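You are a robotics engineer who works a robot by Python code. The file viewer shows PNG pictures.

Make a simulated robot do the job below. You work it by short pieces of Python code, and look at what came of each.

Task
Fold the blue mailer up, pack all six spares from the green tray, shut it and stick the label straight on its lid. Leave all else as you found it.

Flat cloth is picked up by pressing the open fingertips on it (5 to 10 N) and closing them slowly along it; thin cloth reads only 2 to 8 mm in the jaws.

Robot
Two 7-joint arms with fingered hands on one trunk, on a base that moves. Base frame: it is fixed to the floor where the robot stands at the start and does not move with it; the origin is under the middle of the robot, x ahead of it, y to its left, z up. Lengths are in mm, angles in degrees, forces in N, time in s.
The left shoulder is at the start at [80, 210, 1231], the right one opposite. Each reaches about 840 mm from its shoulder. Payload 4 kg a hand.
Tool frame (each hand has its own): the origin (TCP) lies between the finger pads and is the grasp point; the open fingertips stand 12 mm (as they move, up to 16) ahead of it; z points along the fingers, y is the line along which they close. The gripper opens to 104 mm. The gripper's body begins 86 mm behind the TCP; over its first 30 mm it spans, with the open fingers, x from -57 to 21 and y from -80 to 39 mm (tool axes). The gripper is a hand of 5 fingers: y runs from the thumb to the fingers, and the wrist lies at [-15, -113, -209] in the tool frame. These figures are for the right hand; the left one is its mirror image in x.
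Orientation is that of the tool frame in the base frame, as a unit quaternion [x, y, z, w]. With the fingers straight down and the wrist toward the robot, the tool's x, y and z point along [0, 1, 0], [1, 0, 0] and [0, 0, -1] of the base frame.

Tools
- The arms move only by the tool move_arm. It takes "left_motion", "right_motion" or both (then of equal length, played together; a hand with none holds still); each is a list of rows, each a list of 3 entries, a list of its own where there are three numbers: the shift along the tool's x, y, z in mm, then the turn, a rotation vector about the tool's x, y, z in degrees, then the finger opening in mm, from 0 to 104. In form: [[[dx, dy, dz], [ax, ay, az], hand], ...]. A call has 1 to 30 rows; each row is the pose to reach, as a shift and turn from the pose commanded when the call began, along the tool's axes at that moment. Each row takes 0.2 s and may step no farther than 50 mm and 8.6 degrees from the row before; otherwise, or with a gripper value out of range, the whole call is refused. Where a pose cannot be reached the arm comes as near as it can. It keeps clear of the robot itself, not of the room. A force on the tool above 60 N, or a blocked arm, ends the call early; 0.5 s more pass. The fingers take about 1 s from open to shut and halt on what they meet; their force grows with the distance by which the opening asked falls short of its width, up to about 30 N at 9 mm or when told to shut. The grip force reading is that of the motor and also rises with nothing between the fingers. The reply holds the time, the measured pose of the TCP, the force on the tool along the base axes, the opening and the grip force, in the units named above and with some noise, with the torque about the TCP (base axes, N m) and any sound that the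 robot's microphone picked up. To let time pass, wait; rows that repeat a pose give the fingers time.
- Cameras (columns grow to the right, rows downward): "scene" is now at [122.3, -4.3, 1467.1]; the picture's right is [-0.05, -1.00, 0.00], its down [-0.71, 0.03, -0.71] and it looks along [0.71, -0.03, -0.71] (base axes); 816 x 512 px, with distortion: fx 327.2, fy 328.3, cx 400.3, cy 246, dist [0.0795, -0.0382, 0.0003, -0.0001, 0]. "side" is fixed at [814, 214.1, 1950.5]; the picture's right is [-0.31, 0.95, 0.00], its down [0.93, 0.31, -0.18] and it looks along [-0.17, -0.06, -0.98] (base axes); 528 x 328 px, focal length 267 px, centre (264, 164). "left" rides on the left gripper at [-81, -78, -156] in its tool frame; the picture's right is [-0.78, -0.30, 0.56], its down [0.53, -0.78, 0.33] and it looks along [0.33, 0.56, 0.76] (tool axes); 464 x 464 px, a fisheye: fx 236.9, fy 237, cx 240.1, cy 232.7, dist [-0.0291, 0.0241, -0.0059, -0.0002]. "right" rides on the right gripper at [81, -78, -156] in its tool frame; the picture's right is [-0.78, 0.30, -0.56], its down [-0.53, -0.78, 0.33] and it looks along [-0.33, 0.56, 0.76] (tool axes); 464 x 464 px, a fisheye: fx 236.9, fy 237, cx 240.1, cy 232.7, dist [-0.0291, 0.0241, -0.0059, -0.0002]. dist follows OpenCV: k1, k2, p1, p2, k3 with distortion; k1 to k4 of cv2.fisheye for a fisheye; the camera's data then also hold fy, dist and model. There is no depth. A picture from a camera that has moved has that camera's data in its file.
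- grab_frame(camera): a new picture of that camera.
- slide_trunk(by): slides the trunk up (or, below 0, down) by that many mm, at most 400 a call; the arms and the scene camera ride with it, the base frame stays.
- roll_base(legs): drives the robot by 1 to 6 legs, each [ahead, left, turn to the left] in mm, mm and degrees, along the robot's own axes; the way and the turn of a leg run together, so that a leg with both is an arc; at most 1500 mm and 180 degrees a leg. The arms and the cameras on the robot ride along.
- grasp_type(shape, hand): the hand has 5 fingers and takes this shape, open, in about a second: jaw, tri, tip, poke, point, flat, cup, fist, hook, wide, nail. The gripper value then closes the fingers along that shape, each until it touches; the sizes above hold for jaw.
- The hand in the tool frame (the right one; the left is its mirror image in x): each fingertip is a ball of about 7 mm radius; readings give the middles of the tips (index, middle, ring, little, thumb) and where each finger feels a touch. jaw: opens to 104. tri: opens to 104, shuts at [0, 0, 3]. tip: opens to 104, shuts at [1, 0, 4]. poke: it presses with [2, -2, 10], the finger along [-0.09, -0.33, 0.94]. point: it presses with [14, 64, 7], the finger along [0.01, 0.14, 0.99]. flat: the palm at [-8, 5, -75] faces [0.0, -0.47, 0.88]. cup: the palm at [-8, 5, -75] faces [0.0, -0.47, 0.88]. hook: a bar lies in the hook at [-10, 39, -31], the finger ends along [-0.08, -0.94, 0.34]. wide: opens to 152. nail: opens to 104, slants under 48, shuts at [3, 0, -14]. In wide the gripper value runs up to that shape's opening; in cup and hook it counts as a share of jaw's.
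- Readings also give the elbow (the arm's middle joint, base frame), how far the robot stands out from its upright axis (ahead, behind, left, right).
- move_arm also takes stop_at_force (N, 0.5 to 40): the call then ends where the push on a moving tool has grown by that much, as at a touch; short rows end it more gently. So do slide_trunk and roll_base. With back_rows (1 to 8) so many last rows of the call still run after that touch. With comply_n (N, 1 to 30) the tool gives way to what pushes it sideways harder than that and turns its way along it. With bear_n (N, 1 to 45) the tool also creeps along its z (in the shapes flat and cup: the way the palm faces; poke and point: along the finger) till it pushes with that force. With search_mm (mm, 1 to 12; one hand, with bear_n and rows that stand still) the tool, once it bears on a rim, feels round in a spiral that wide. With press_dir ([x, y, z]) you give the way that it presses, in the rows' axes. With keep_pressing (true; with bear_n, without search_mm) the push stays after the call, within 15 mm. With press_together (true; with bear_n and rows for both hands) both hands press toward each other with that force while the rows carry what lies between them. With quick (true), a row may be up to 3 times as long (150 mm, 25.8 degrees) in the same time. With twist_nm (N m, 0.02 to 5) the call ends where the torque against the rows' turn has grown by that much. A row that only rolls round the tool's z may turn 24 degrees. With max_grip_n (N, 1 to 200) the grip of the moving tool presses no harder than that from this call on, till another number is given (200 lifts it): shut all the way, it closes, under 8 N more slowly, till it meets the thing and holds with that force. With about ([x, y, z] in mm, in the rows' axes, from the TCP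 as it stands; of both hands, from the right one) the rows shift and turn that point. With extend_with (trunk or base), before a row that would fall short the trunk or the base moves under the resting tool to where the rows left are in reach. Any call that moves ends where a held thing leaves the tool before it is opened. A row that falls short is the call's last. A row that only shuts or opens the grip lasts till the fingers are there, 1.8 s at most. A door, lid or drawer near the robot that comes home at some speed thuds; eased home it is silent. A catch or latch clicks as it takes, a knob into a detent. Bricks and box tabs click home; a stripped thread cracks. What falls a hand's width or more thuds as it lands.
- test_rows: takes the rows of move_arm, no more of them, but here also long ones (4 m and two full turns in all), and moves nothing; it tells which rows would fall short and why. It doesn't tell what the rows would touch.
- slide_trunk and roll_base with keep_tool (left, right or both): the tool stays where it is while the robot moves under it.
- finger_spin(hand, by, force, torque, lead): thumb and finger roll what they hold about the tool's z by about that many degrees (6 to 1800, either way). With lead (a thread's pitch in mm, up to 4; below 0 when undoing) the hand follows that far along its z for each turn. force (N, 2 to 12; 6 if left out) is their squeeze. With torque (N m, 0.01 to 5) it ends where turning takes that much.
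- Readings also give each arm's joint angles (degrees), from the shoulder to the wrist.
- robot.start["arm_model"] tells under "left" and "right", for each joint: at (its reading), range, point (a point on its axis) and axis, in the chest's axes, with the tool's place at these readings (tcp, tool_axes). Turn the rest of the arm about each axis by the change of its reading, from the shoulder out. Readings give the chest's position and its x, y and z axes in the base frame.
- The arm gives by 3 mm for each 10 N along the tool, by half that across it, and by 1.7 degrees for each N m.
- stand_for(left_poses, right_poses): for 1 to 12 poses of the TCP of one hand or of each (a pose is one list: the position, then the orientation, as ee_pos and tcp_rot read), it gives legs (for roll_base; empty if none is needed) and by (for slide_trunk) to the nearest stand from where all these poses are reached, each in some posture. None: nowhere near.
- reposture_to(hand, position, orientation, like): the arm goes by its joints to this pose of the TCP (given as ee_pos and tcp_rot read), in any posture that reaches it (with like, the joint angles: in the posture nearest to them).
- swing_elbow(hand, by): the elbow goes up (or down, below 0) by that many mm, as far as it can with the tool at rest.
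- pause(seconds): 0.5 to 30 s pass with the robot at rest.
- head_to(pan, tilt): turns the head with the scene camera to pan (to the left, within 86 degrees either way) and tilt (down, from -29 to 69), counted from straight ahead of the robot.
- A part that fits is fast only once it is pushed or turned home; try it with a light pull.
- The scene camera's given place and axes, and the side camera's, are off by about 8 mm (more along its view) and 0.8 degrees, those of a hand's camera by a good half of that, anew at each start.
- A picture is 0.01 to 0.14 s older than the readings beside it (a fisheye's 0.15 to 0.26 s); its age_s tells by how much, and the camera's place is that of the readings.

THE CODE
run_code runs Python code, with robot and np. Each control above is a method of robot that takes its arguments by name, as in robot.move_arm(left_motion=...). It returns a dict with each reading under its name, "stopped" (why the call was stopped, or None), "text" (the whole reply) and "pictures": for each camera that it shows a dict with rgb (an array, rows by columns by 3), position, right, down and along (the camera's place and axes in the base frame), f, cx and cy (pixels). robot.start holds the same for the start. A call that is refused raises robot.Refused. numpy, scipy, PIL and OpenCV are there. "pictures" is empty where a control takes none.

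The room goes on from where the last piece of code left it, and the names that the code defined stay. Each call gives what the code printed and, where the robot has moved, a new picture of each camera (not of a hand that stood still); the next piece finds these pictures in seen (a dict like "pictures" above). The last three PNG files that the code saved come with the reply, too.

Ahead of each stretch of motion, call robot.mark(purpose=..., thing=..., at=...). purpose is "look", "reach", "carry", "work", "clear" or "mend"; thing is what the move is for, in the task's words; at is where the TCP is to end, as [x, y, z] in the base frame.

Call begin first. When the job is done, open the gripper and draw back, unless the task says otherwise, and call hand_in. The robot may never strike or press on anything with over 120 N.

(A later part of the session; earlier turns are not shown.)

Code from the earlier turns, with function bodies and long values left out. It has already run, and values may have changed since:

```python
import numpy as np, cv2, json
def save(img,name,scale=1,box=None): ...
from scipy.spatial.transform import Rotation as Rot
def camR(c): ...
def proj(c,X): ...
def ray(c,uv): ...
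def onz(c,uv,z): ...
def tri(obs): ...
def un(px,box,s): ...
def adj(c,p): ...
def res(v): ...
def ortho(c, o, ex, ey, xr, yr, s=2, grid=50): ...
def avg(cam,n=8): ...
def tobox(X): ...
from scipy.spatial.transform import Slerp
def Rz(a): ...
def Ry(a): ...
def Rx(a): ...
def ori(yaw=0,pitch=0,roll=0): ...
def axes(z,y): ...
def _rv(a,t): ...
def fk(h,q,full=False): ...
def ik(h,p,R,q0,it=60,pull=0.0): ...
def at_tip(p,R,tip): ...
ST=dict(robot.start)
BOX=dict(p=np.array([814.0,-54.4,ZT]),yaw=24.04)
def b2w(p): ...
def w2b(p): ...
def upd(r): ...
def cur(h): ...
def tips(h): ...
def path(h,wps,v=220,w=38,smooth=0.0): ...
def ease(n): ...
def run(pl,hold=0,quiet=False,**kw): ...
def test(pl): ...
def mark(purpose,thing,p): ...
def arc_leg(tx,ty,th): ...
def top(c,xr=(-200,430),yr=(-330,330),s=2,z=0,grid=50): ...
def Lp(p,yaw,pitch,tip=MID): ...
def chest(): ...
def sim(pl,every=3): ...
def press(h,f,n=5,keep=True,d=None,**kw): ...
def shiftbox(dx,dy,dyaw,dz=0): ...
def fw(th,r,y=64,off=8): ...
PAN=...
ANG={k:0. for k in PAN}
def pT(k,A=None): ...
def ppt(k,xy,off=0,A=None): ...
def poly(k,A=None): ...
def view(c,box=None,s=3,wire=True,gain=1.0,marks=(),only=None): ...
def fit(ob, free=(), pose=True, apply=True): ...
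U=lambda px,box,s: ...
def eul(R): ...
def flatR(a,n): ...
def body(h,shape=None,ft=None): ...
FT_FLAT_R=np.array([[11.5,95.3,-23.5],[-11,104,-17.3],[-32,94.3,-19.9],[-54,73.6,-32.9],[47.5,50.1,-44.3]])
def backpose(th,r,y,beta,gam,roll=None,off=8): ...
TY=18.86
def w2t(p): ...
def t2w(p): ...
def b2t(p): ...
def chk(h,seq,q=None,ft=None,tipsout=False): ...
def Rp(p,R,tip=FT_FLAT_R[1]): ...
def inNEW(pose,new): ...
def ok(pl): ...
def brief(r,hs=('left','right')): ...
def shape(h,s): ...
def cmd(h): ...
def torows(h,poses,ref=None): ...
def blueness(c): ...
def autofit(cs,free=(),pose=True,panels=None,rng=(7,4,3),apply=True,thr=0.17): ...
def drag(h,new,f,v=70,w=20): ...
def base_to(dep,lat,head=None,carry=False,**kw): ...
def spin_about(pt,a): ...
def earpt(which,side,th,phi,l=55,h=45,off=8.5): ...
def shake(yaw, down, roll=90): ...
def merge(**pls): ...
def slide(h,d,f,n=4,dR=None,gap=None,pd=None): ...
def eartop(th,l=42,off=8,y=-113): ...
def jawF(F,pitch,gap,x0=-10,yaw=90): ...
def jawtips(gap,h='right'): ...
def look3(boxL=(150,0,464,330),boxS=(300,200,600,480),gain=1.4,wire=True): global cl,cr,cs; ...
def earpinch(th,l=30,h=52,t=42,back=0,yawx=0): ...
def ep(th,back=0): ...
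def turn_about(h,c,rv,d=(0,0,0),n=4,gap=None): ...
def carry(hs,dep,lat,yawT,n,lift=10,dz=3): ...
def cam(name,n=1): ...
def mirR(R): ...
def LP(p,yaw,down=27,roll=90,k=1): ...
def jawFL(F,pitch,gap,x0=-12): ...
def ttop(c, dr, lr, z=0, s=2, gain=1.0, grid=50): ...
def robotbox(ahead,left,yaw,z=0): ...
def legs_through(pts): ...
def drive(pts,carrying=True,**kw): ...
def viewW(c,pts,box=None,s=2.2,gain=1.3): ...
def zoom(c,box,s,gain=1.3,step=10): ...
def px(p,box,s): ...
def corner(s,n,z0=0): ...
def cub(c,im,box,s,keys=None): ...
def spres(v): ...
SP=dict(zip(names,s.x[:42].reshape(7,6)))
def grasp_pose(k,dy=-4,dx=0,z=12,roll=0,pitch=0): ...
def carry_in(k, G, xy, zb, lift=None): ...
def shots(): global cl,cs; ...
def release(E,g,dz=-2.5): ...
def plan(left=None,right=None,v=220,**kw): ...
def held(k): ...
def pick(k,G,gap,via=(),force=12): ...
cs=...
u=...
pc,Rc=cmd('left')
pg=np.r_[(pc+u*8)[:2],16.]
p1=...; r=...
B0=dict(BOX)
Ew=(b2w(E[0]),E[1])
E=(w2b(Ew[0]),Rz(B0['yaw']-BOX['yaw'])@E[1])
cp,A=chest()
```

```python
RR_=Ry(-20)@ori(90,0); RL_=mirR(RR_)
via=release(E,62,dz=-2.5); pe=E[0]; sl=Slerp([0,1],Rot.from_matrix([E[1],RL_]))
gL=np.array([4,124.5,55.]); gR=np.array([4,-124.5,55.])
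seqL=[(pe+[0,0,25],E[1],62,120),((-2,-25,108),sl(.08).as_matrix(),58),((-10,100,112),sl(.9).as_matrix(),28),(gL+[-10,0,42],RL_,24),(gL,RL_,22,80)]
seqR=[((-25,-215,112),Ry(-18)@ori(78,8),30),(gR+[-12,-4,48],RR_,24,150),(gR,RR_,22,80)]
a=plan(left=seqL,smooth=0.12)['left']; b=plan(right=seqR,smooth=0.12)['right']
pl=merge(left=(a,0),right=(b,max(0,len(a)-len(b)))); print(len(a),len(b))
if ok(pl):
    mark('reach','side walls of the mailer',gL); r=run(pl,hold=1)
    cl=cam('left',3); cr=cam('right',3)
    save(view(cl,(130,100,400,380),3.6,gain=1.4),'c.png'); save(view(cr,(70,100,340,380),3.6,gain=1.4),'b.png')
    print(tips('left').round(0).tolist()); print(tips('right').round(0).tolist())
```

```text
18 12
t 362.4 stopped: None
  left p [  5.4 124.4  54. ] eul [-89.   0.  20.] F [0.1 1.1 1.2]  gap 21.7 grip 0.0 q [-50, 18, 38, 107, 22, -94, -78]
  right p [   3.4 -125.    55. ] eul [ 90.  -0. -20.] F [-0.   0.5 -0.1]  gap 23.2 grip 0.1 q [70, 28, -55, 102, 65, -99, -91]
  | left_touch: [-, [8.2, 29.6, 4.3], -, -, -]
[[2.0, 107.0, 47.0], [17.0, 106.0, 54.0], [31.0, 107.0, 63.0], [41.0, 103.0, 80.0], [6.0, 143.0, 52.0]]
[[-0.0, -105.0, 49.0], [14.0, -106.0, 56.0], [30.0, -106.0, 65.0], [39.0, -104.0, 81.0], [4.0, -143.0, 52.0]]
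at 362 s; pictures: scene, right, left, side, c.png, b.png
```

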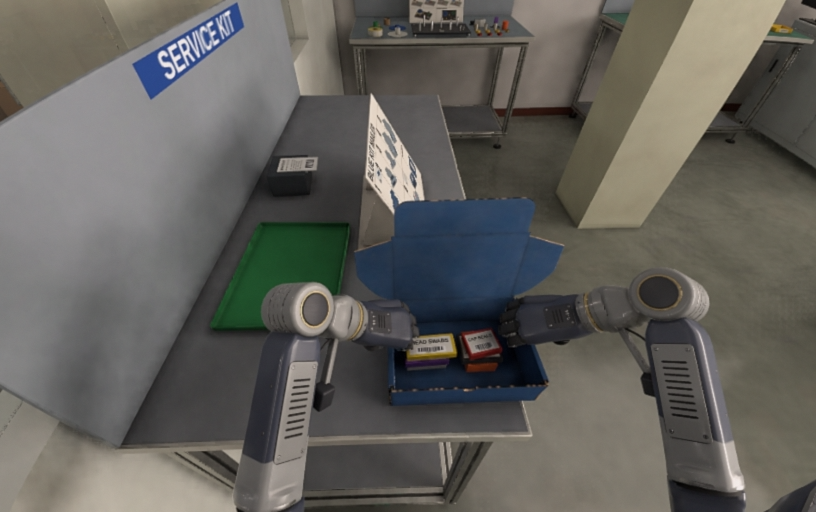

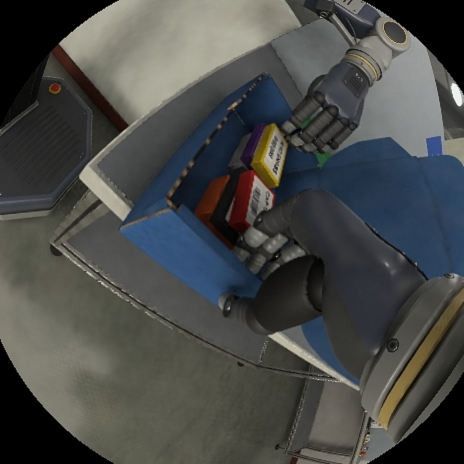

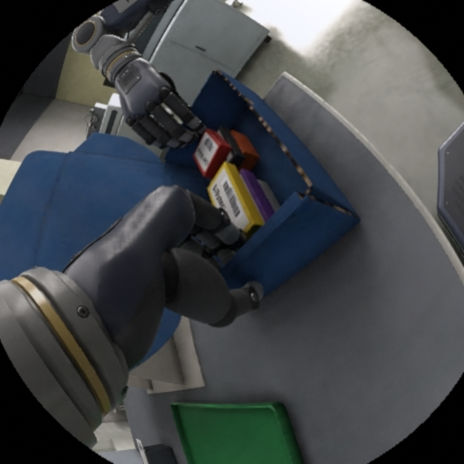

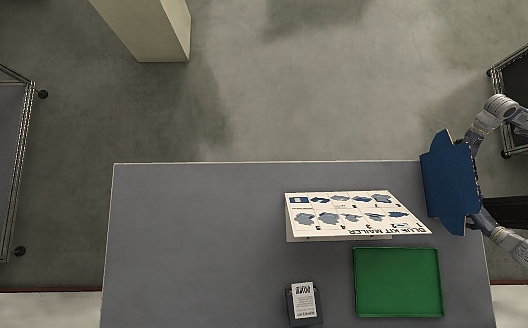

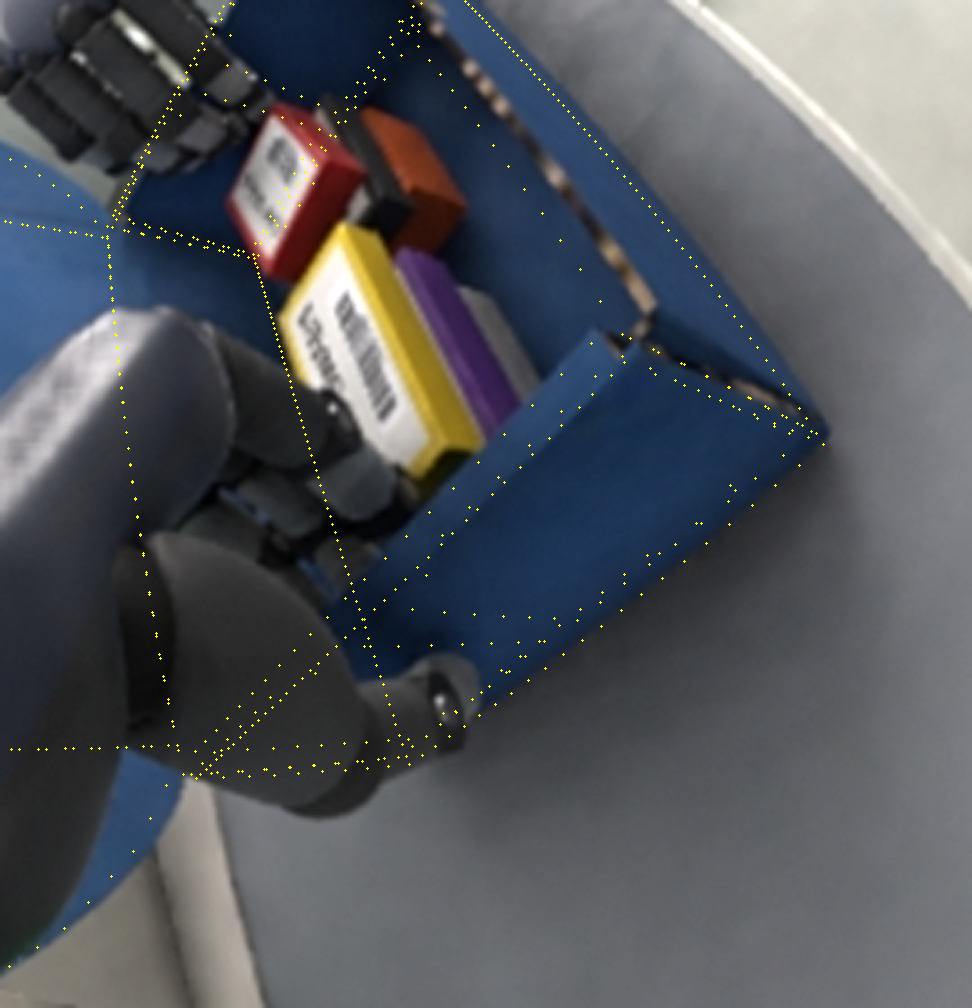

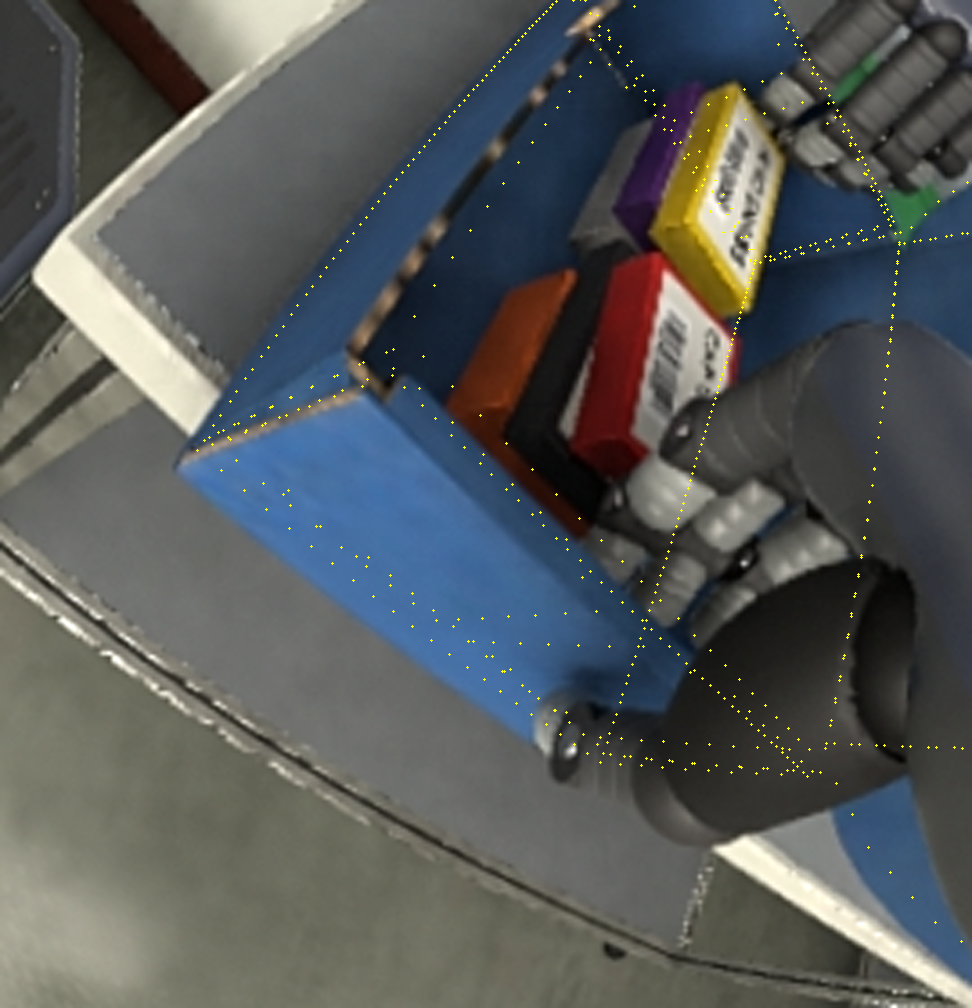

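```python
import inspect
r=look3()
print(type(r))
print(cur('left'),cur('right'))
print(ST.keys())
```

```text
<class 'NoneType'>
(array([  5.4, 124.4,  54. ]), array([[ 0.9,  0. ,  0.3],
       [ 0. , -1. ,  0. ],
       [ 0.3,  0. , -0.9]])) (array([   3.4, -125. ,   55. ]), array([[-0.9,  0. ,  0.3],
       [ 0. ,  1. , -0. ],
       [-0.3, -0. , -0.9]]))
dict_keys(['stopped', 'text', 'time_s', 'left_ee_pos', 'left_tcp_rot', 'left_force', 'left_moment', 'left_finger_gap', 'left_grip_force', 'left_shape', 'left_fingertips', 'left_joint angles', 'left_elbow', 'right_ee_pos', 'right_tcp_rot', 'right_force', 'right_moment', 'right_finger_gap', 'right_grip_force', 'right_shape', 'right_fingertips', 'right_joint angles', 'right_elbow', 'trunk travel left (down, up)', 'robot x, y, heading', 'stands out', 'chest position', 'chest axes', 'head pan, tilt', 'pictures', 'arm_model', "left joints allow a turn about the tool's z of", "right joints allow a turn about the tool's z of", 'left_mean force', 'right_mean force', 'right_still pressing with', 'right_touch', 'left_touch', 'left_still pressing with', 'stopped in row 4 (right hand)', 'heard', 'cut short', 'stopped in row 6 (left hand)'])
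at 362 s; pictures: a.png, b.png, c.png
```

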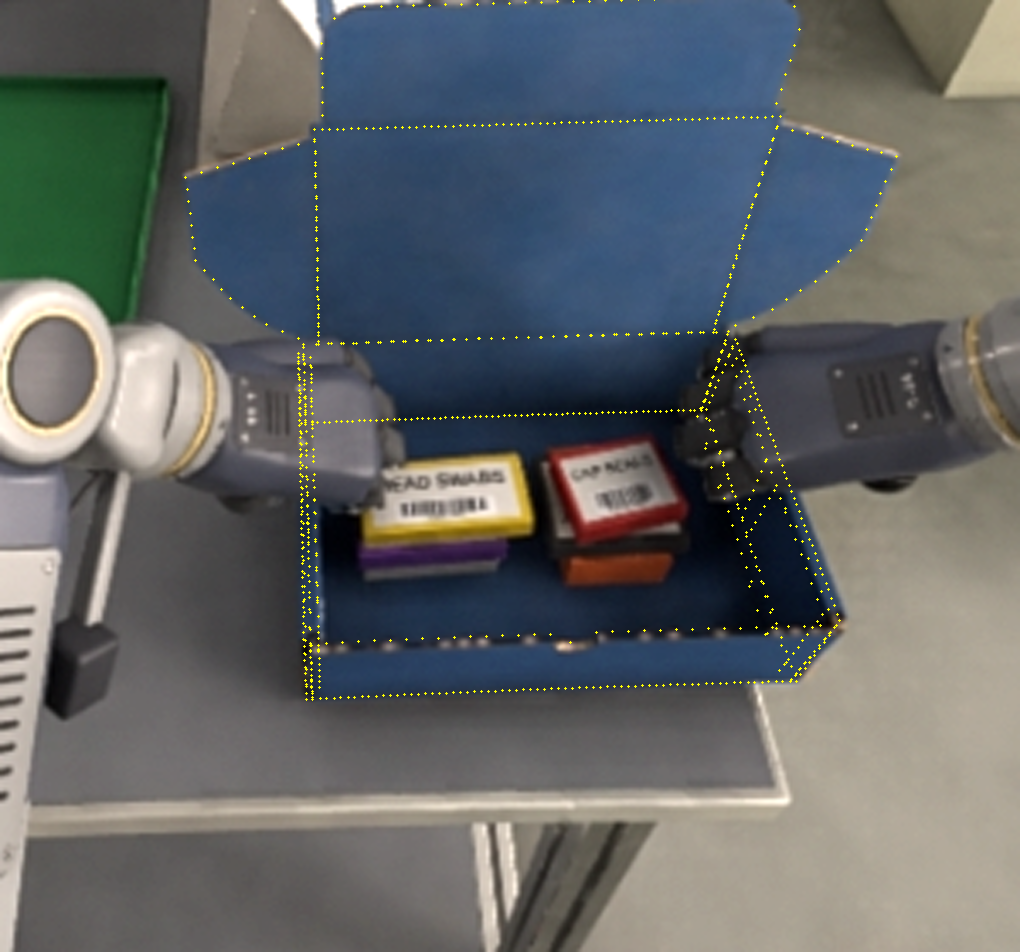

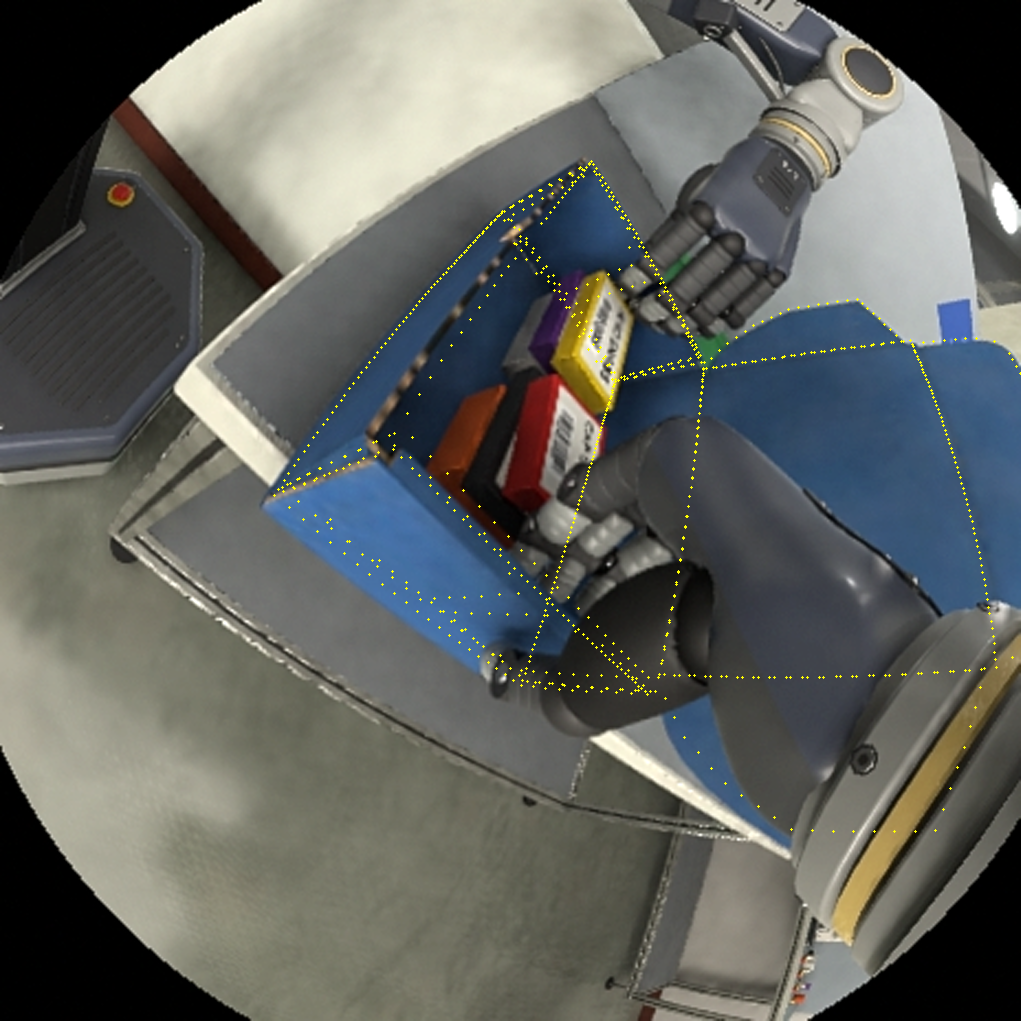

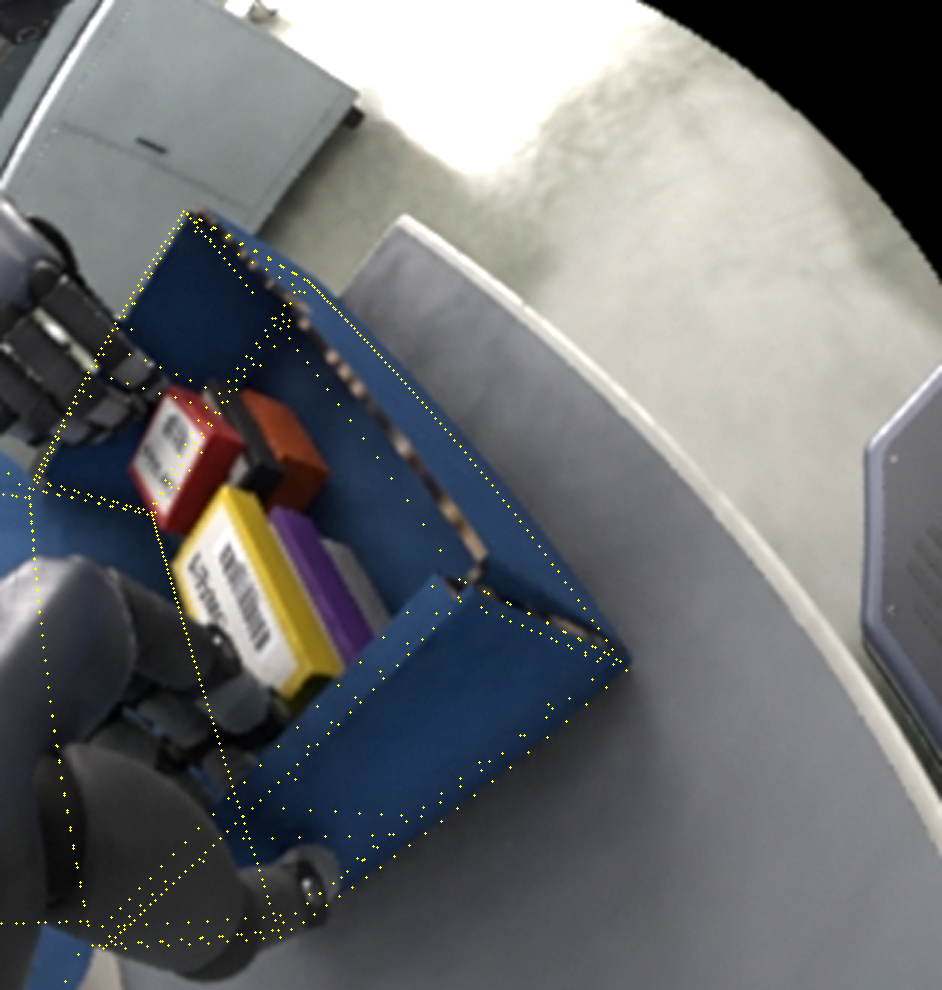

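```python
mark('reach','blue mailer (side walls)',(4,124.5,55))
pl={h:[(cmd(h)[0],cmd(h)[1],0.0)] for h in ('left','right')}
r=run(pl,hold=3,max_grip_n=25)
print(r['text'][:1500])
```

```text
t 364.3 stopped: None
  left p [  5.5 123.9  54. ] eul [-90.   0.  20.] F [-0.2 -0.3 -0.2] ('meanF', array([-0.1, -1.1,  0.2])) gap 3.5 grip 25.0 q [-50, 18, 38, 107, 22, -95, -78]
  right p [   3.4 -124.9   54.8] eul [ 90.  -0. -20.] F [1.  1.3 0.5] ('meanF', array([-0.1,  1. , -0. ])) gap 1.6 grip 25.6 q [70, 28, -55, 102, 65, -99, -91]
  | left_touch: [[-7.2, 3.2, 3.9], [10.1, 4.4, 4.1], [27.0, 4.5, 0.0], [41.7, 2.0, -8.2], [-1.6, -5.3, 1.7]]
  | right_touch: [[3.9, 3.5, 3.9], [-12.5, 3.2, 3.8], [-27.8, 2.1, -0.3], -, [-0.5, -6.7, 2.2]]
time_s: 364.3
left_ee_pos: [593.5, 923.7, 907.2]
left_tcp_rot: [0.807, -0.565, 0.139, 0.099]
left_force: [-0.4, 0.1, -0.2]
left_mean force: [-1.1, -0.25, 0.17]
left_moment: [0.04, -0.01, -0.13]
left_finger_gap: 3.5
left_grip_force: 25.0
left_shape: jaw
left_fingertips: [[-6.4, 8.2, 3.7], [11.2, 9.3, 4.0], [26.9, 9.0, -0.1], [42.1, 5.8, -12.2], [-0.7, -10.1, 2.3]]
left_touch: [[-7.2, 3.2, 3.9], [10.1, 4.4, 4.1], [27.0, 4.5, 0.0], [41.7, 2.0, -8.2], [-1.6, -5.3, 1.7]]
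left_joint angles: [-50.0, 18.1, 37.8, 106.7, 21.5, -94.7, -78.1]
left_elbow: [623.5, 1259.0, 940.5]
right_ee_pos: [358.9, 840.7, 908.0]
right_tcp_rot: [0.564, 0.807, -0.1, 0.143]
right_force: [1.6, -0.5, 0.5]
right_mean force: [0.96, 0.42, -0.04]
right_moment: [0.04, 0.01, 0.19]
right_finger_gap: 1.6
right_grip_force: 25.6
right_shape: jaw
right_fingertips: [[4.2, 6.6, 3.6], [-12.4, 6.9, 4.3], [-27.7, 7.0, -0.1], [-41.5, 3.3, -11.8], [0.9, -11.8, 3.1]]
right_touch: [[3.9, 3.5, 3.9], [-12.5, 3.2, 3.8], [-27.8, 2.1, -0.3], -, [-0.5, -6.7, 2.2]]
right_joint angles: [69.9, 28.3, -55.1, 102.0, 65.2, -98.9, -90.9]
right_elbow: [162.8, 1107.7, 962.7]
left joints allow a turn about the tool's z of: [40.0, -260.0]
right joints allow a turn about the tool's z of: [140.0, -200.0]
trunk travel left (down, up): [-606.0, 234.0]
robot x, y, heading: [446.4, 1325.3, -70.5]
stands out: [474.0, 270.0, 300.0, 409.0]
chest position: [447.7, 1323.6, 1231.6]
chest axes: [[0.3339, -0.9426, -0.002], [0.9426, 0.3339, 0.001], [-0.0002, -0
at 364 s; pictures: scene, right, left, side
```

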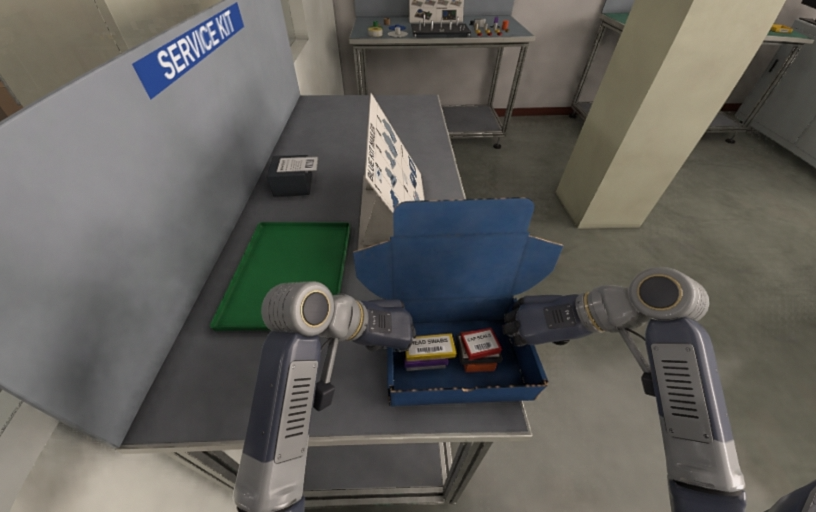

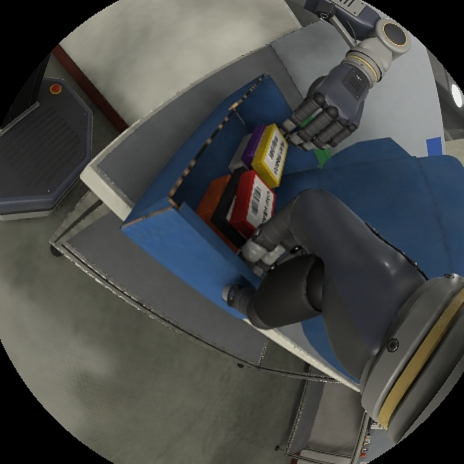

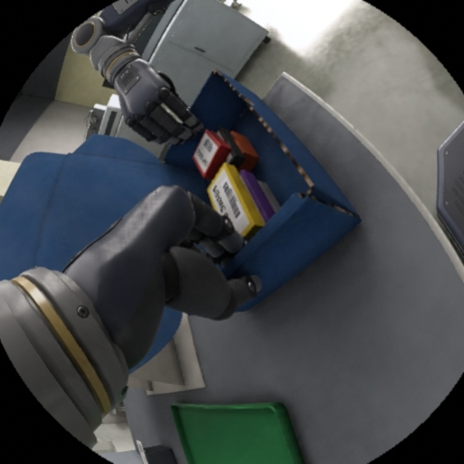

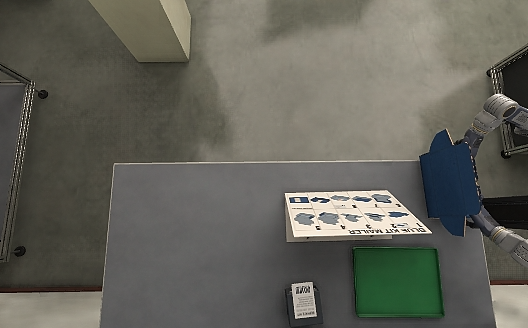

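```python
def sweep(pts,n=10):
    x,y,h=ST['robot x, y, heading']; L=legs_through(pts)
    rel=lambda P:(Rz(-h)@(b2w(P)-[x,y,0]))
    boxpts=np.array([rel(p) for p in [(-81,128,0),(-81,-128,0),(81,182,150),(81,-182,150),(81,112,300),(81,-112,300),(81,128,0),(81,-128,0)]])
    X,Y,H=x,y,h
    for a,l,t in L:
        for u in np.linspace(0,1,n+1)[1:]:
            aa=np.radians(t*u)
            d=np.array([a,l])*u if abs(t)<1e-6 else (np.array([[np.sin(aa),-(1-np.cos(aa))],[1-np.cos(aa),np.sin(aa)]])/np.radians(t))@np.array([a,l])
            P=np.array([X,Y])+Rz(H)[:2,:2]@d; hh=H+t*u
            T=w2t((P[0],P[1],853))[:2]
            dx=max(0-T[0],0); dy=max(T[1]-1504,0)
            B=np.array([w2t(np.r_[P,0]+Rz(hh)@q)[:2] for q in boxpts])
            dc=np.hypot(np.maximum(np.maximum(125-B[:,0],B[:,0]-323),0),np.maximum(np.maximum(710-B[:,1],B[:,1]-1130),0)).min()
            print(T.round(0),round(hh-TY),'base-table',round(np.hypot(dx,dy)),'box-card',round(dc),'box c',B[[0,1,6,7]].mean(0).round(0))
        X,Y,H=P[0],P[1],hh
    print(L)
sweep([(-30,1850,-70),(-450,1400,0),(-450,620,0),(-310,400,0)],5)
```

```text
[ 182. 1811.] -85 base-table 307 box-card 179 box c [  97. 1380.]
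[ 130. 1826.] -82 base-table 322 box-card 197 box c [  74. 1390.]
[  77. 1838.] -78 base-table 334 box-card 215 box c [  51. 1399.]
[  24. 1846.] -74 base-table 342 box-card 230 box c [  27. 1406.]
[ -30. 1850.] -70 base-table 347 box-card 245 box c [   3. 1411.]
[-154. 1807.] -56 base-table 340 box-card 228 box c [ -16. 1390.]
[-263. 1736.] -42 base-table 351 box-card 193 box c [ -28. 1364.]
[-352. 1640.] -28 base-table 378 box-card 156 box c [ -35. 1336.]
[-416. 1526.] -14 base-table 416 box-card 115 box c [ -34. 1308.]
[-450. 1400.] 0 base-table 450 box-card 69 box c [ -26. 1281.]
[-450. 1244.] 0 base-table 450 box-card 69 box c [ -26. 1125.]
[-449. 1088.] 0 base-table 449 box-card 69 box c [-26. 969.]
[-449.  932.] 0 base-table 449 box-card 70 box c [-26. 813.]
[-449.  776.] 0 base-table 449 box-card 71 box c [-26. 657.]
[-449.  620.] 0 base-table 449 box-card 76 box c [-26. 501.]
[-421.  576.] 0 base-table 421 box-card 83 box c [  2. 457.]
[-393.  532.] 0 base-table 393 box-card 116 box c [ 30. 413.]
[-365.  488.] 0 base-table 365 box-card 159 box c [ 58. 369.]
[-337.  444.] 0 base-table 337 box-card 203 box c [ 86. 325.]
[-309.  400.] 0 base-table 309 box-card 247 box c [114. 281.]
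[[-104.0, -249.8, 19.4], [-91.5, -649.1, 70.0], [0.0, -780.0, 0.0], [140.0, -220.0, 0.0]]
at 364 s; pictures: none, as the robot has not moved
```

```python
tw=t2w((210,350,60))
robot.mark(purpose='carry',thing='blue mailer',at=[float(v) for v in tw])
pl=plan(left=[(cmd('left')[0]+[0,0,45],cmd('left')[1],0.0)],right=[(cmd('right')[0]+[0,0,45],cmd('right')[1],0.0)],v=90)
print(len(pl['left']),ok(pl))
r=run(pl,hold=0)
```

```text
4 True
t 365.6 stopped: None
  left p [  3.6 122.6 100. ] eul [-90.   0.  20.] F [-0.5 -2.  -1.5]  gap 3.4 grip 24.8 q [-49, 26, 37, 110, 18, -104, -77]
  right p [   3.5 -123.6  100.3] eul [ 90.  -0. -20.] F [ 0.5  1.9 -1. ]  gap 1.4 grip 24.9 q [66, 34, -51, 105, 71, -102, -84]
  | left_touch: [[-6.5, 4.0, 4.6], [11.0, 3.3, 3.9], [28.2, 4.1, 0.0], [41.7, 1.9, -8.6], [-0.7, -4.1, 2.4]]
  | right_touch: [[5.2, 3.4, 4.2], [-11.6, 1.7, 4.0], [-28.0, 1.8, 0.5], -, [-0.6, -7.7, 1.6]]
at 366 s; pictures: scene, right, left, side
```

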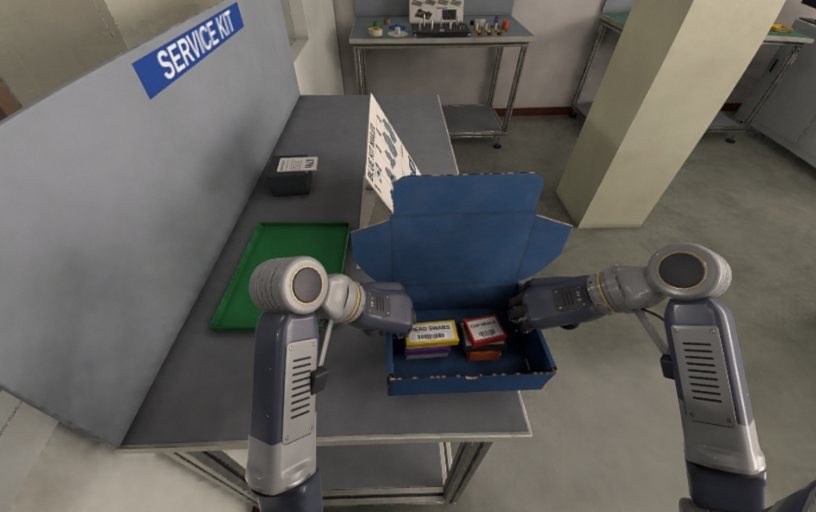

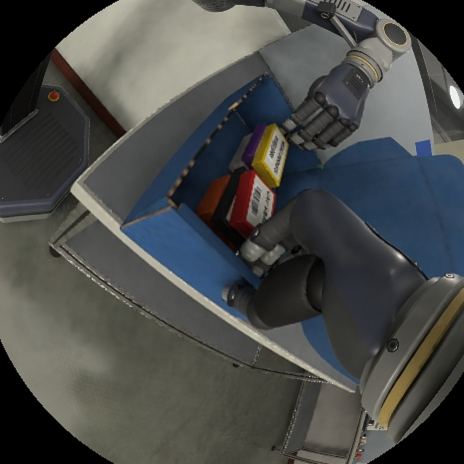

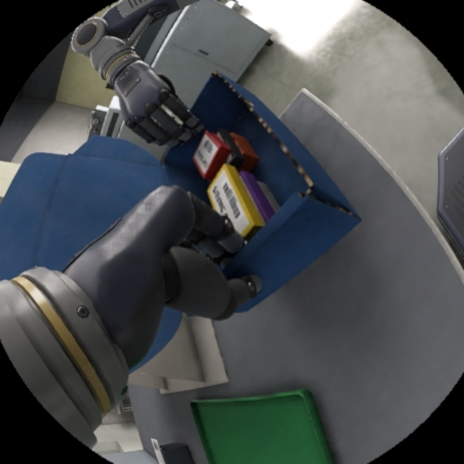

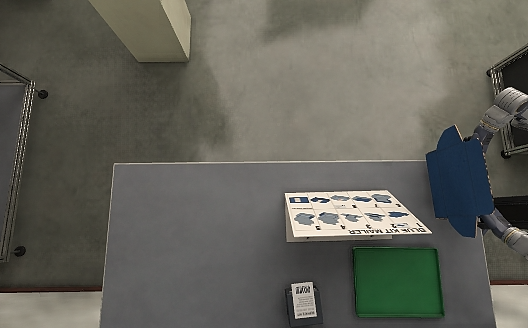

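```python
shiftbox(-1,0,0,45.5)
r=drive([(-30,1850,-70),(-480,1400,0),(-480,640,0),(-312,360,0)])
print(w2t(BOX['p']).round(0),BOX['yaw']-TY)
```

```text
[[-104.0, -249.8, 19.4], [-117.7, -667.5, 70.0], [-0.0, -760.0, 0.0], [168.0, -280.0, 0.0]]
robot [-343.  339.] -0.5
t 377.4 stopped: None
  left p [  5.3 120.9  55. ] eul [-90.  -0.  20.] F [-0.3 -2.4 -2.8]  gap 3.4 grip 25.1 q [-49, 25, 37, 110, 18, -104, -77]
  right p [   5.6 -126.3   55. ] eul [ 90.  -0. -20.] F [ 0.6  2.6 -1.1]  gap 1.3 grip 25.1 q [66, 34, -51, 105, 70, -102, -83]
  | left_touch: [[-4.5, 4.0, 5.2], [11.2, 3.8, 4.3], [28.4, 4.5, 0.0], [42.9, 2.4, -7.6], [0.2, -5.1, 1.6]]
  | right_touch: [[5.0, 2.1, 4.4], [-11.1, 2.2, 3.7], [-28.1, 2.3, -0.4], -, [0.3, -8.1, 3.1]]
  | cut short: leg 2
[ 78. 216.  46.] 0.0025965647267156555
at 377 s; pictures: scene, right, left, side
```

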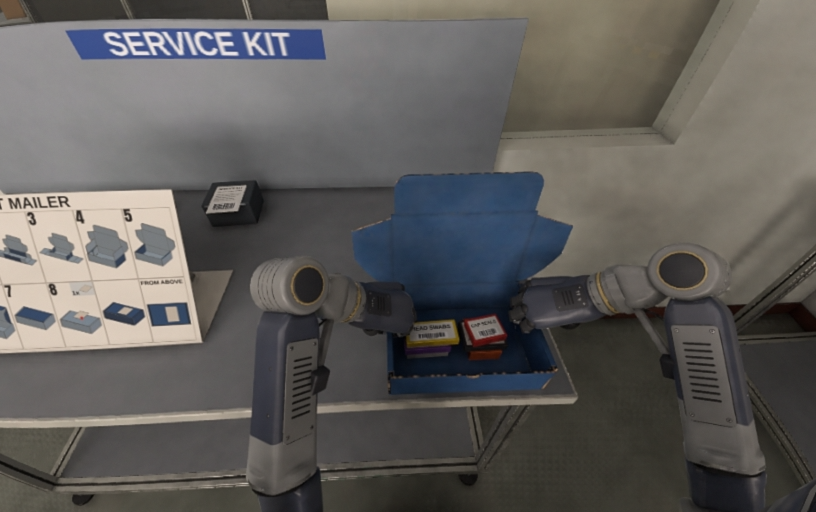

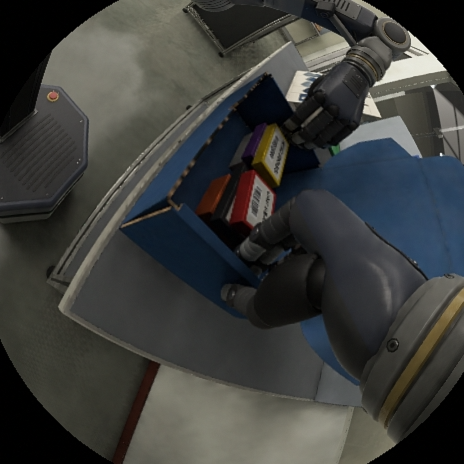

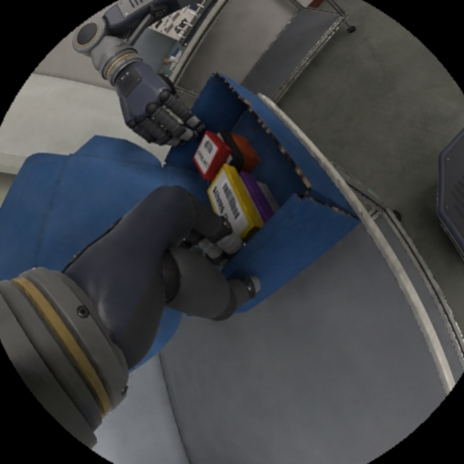

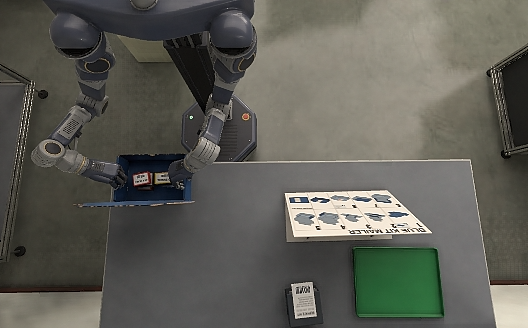

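```python
NEW=robotbox(610,0,0.3)
print(w2t(NEW['p']).round(0),NEW['yaw']-TY)
W={}
for h in ('left','right'):
    pc,Rc=cmd(h); print(h,pc.round(1))
    pc2=pc.copy(); pc2[0]-=cmd('left')[0][0]/2+cmd('right')[0][0]/2-4; pc2[1]-=(cmd('left')[0][1]+cmd('right')[0][1])/2; pc2[2]=54.6
    a=inNEW((pc2+[-10,0,36],Rc),NEW); b=inNEW((pc2+[0,0,12],Rc),NEW); c=inNEW((pc2,Rc),NEW)
    W[h]=[(a[0],a[1],0.),(b[0],b[1],0.),(c[0],c[1],0.)]
pl=plan(left=W['left'],right=W['right'],v=150)
print(len(pl['left']),ok(pl))
for a,b in zip(pl['left'],pl['right']): print(a[0].round(0),b[0].round(0),np.linalg.norm(a[0]-b[0]).round(1))
sim(pl,4)
print(FT_FLAT_R)
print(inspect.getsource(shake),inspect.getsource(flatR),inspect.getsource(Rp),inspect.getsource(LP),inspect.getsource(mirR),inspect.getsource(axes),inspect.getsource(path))
print(PAN['lid'],PAN['tuck'],PAN['dustR'],PAN['back'])
```

```text
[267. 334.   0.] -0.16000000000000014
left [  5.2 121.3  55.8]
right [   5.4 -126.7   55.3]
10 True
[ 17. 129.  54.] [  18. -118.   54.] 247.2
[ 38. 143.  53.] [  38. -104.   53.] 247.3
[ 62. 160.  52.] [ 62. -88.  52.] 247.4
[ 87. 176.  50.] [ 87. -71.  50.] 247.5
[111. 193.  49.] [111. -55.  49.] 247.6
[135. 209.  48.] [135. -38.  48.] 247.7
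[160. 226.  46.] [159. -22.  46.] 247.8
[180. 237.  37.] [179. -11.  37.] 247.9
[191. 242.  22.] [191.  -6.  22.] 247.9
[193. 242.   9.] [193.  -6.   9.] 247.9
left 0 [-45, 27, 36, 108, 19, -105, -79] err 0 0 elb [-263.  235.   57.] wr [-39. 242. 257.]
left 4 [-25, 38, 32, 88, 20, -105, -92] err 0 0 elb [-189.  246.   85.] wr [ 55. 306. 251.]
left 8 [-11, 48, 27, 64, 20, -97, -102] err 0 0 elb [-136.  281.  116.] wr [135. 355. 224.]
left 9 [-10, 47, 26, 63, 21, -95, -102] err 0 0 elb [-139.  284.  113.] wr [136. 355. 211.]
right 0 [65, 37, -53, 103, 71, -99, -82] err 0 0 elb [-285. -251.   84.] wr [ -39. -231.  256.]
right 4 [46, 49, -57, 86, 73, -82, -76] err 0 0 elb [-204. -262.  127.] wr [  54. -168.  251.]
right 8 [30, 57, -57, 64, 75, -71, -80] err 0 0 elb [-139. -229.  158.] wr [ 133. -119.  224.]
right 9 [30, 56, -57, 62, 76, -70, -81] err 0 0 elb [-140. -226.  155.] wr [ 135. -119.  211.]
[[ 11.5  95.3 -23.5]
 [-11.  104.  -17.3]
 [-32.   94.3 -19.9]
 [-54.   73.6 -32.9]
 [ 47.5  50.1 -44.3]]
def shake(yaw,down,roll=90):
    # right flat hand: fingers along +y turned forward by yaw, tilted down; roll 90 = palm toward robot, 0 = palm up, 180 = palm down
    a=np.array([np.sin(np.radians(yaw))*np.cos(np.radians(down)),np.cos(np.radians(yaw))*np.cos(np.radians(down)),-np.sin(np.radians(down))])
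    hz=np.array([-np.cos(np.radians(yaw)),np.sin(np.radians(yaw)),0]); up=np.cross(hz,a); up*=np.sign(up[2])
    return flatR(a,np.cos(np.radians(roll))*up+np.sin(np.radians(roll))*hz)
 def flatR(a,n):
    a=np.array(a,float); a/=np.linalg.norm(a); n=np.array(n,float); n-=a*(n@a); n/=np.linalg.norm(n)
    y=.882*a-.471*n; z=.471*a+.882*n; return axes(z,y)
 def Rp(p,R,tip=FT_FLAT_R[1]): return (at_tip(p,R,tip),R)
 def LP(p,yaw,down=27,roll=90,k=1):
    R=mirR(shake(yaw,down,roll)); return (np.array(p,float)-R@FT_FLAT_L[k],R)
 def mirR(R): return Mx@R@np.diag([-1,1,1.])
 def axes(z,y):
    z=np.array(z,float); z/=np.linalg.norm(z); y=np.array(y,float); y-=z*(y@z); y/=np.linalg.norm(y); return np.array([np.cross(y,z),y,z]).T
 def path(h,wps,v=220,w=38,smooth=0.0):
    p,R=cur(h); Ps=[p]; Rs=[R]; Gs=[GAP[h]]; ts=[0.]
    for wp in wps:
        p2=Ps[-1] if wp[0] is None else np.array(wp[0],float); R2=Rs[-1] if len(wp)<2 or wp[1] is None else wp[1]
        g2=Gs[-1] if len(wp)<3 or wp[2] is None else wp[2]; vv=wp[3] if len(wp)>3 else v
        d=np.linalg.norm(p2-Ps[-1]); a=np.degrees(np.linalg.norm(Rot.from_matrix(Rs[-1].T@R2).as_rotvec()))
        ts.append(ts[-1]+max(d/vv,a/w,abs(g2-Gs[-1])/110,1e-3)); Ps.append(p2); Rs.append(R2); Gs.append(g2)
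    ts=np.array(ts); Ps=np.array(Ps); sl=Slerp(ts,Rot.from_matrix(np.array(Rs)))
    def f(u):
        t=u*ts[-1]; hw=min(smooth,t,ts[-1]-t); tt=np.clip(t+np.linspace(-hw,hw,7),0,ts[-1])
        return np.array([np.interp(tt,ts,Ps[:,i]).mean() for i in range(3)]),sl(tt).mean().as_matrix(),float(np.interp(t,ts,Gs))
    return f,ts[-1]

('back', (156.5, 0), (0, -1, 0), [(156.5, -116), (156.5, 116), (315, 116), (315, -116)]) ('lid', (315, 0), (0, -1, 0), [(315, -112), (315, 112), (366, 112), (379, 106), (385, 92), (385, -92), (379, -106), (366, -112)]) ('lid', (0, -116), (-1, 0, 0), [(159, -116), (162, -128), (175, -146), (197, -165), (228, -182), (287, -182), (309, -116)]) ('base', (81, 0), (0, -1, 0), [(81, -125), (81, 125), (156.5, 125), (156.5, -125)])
at 377 s; pictures: scene, side
```

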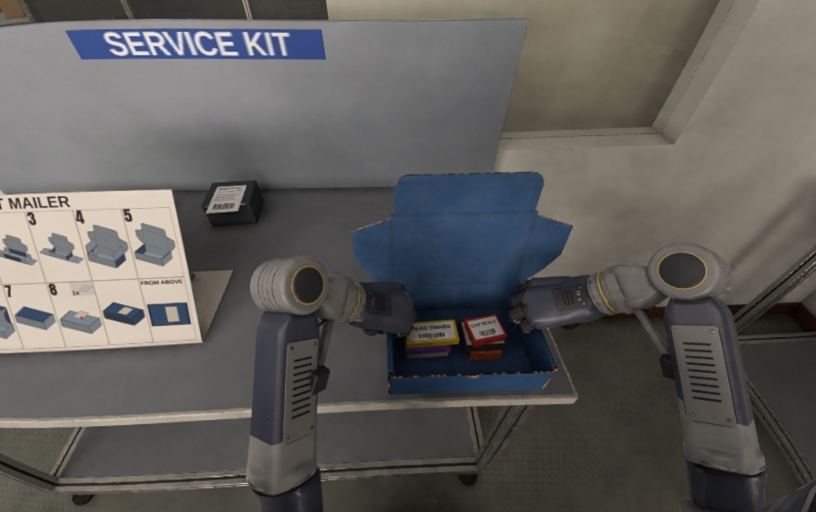

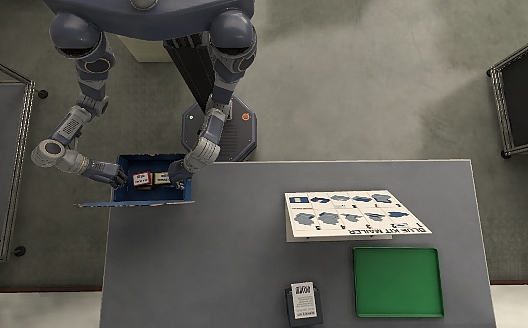

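```python
robot.mark(purpose='carry',thing='blue mailer',at=[float(v) for v in b2w(pl['left'][-1][0])])
r=run(pl,hold=0)
BOX['p']=NEW['p'].copy(); BOX['yaw']=NEW['yaw']
print(cur('left')[0],cur('right')[0])
cs=cam('scene',3); cl=cam('left',2); cr=cam('right',2)
print(autofit([cs,cl,cr],free=('lid','back'),panels=['lid','tuck','dustR','dustL','front']))
print(BOX,ANG)
save(view(cs,(250,120,550,380),3.4,gain=1.4),'a.png',1)
```

```text
t 379.6 stopped: None
  left p [193.7 242.7   9.8] eul [-90.  -0.  20.] F [-0.3  3.1 -1.2]  gap 3.4 grip 25.0 q [-15, 49, 36, 63, 14, -96, -106]
  right p [193.7  -3.4  10.5] eul [ 90.  -0. -20.] F [ 1.5 -1.1  2.9]  gap 0.5 grip 25.5 q [27, 52, -48, 63, 69, -74, -83]
  | left_touch: [[-5.4, 5.0, 4.0], [11.2, 4.0, 3.9], [26.8, 4.7, -0.2], [44.8, 2.0, -7.3], [0.2, -6.4, 1.9]]
  | right_touch: [[4.8, 1.8, 4.1], [-11.9, 1.5, 4.6], [-28.3, 0.1, 0.0], -, [0.6, -8.1, 3.4]]
[  4.6 124.9  55.3] [   5.3 -121.2   56. ]
autofit [-3.4  3.1 -0.4] {'lid': -2.4, 'back': 85.7} n [123, 60, 59] med 0.6
None
{'p': array([945.8, -42.5, 853.2]), 'yaw': np.float64(18.29194014406858)} {'base': 0.0, 'front': 88, 'back': 85.73140778933698, 'lid': -2.3640235324960215, 'tuck': 0.0, 'fearL': 90, 'bearL': 90, 'dustL': 0.0, 'outL': 90, 'rimL': 90, 'inL': 90, 'fearR': 90, 'bearR': 90, 'dustR': 0.0, 'outR': 90, 'rimR': 90, 'inR': 90}
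at 380 s; pictures: scene, right, left, side, a.png
```

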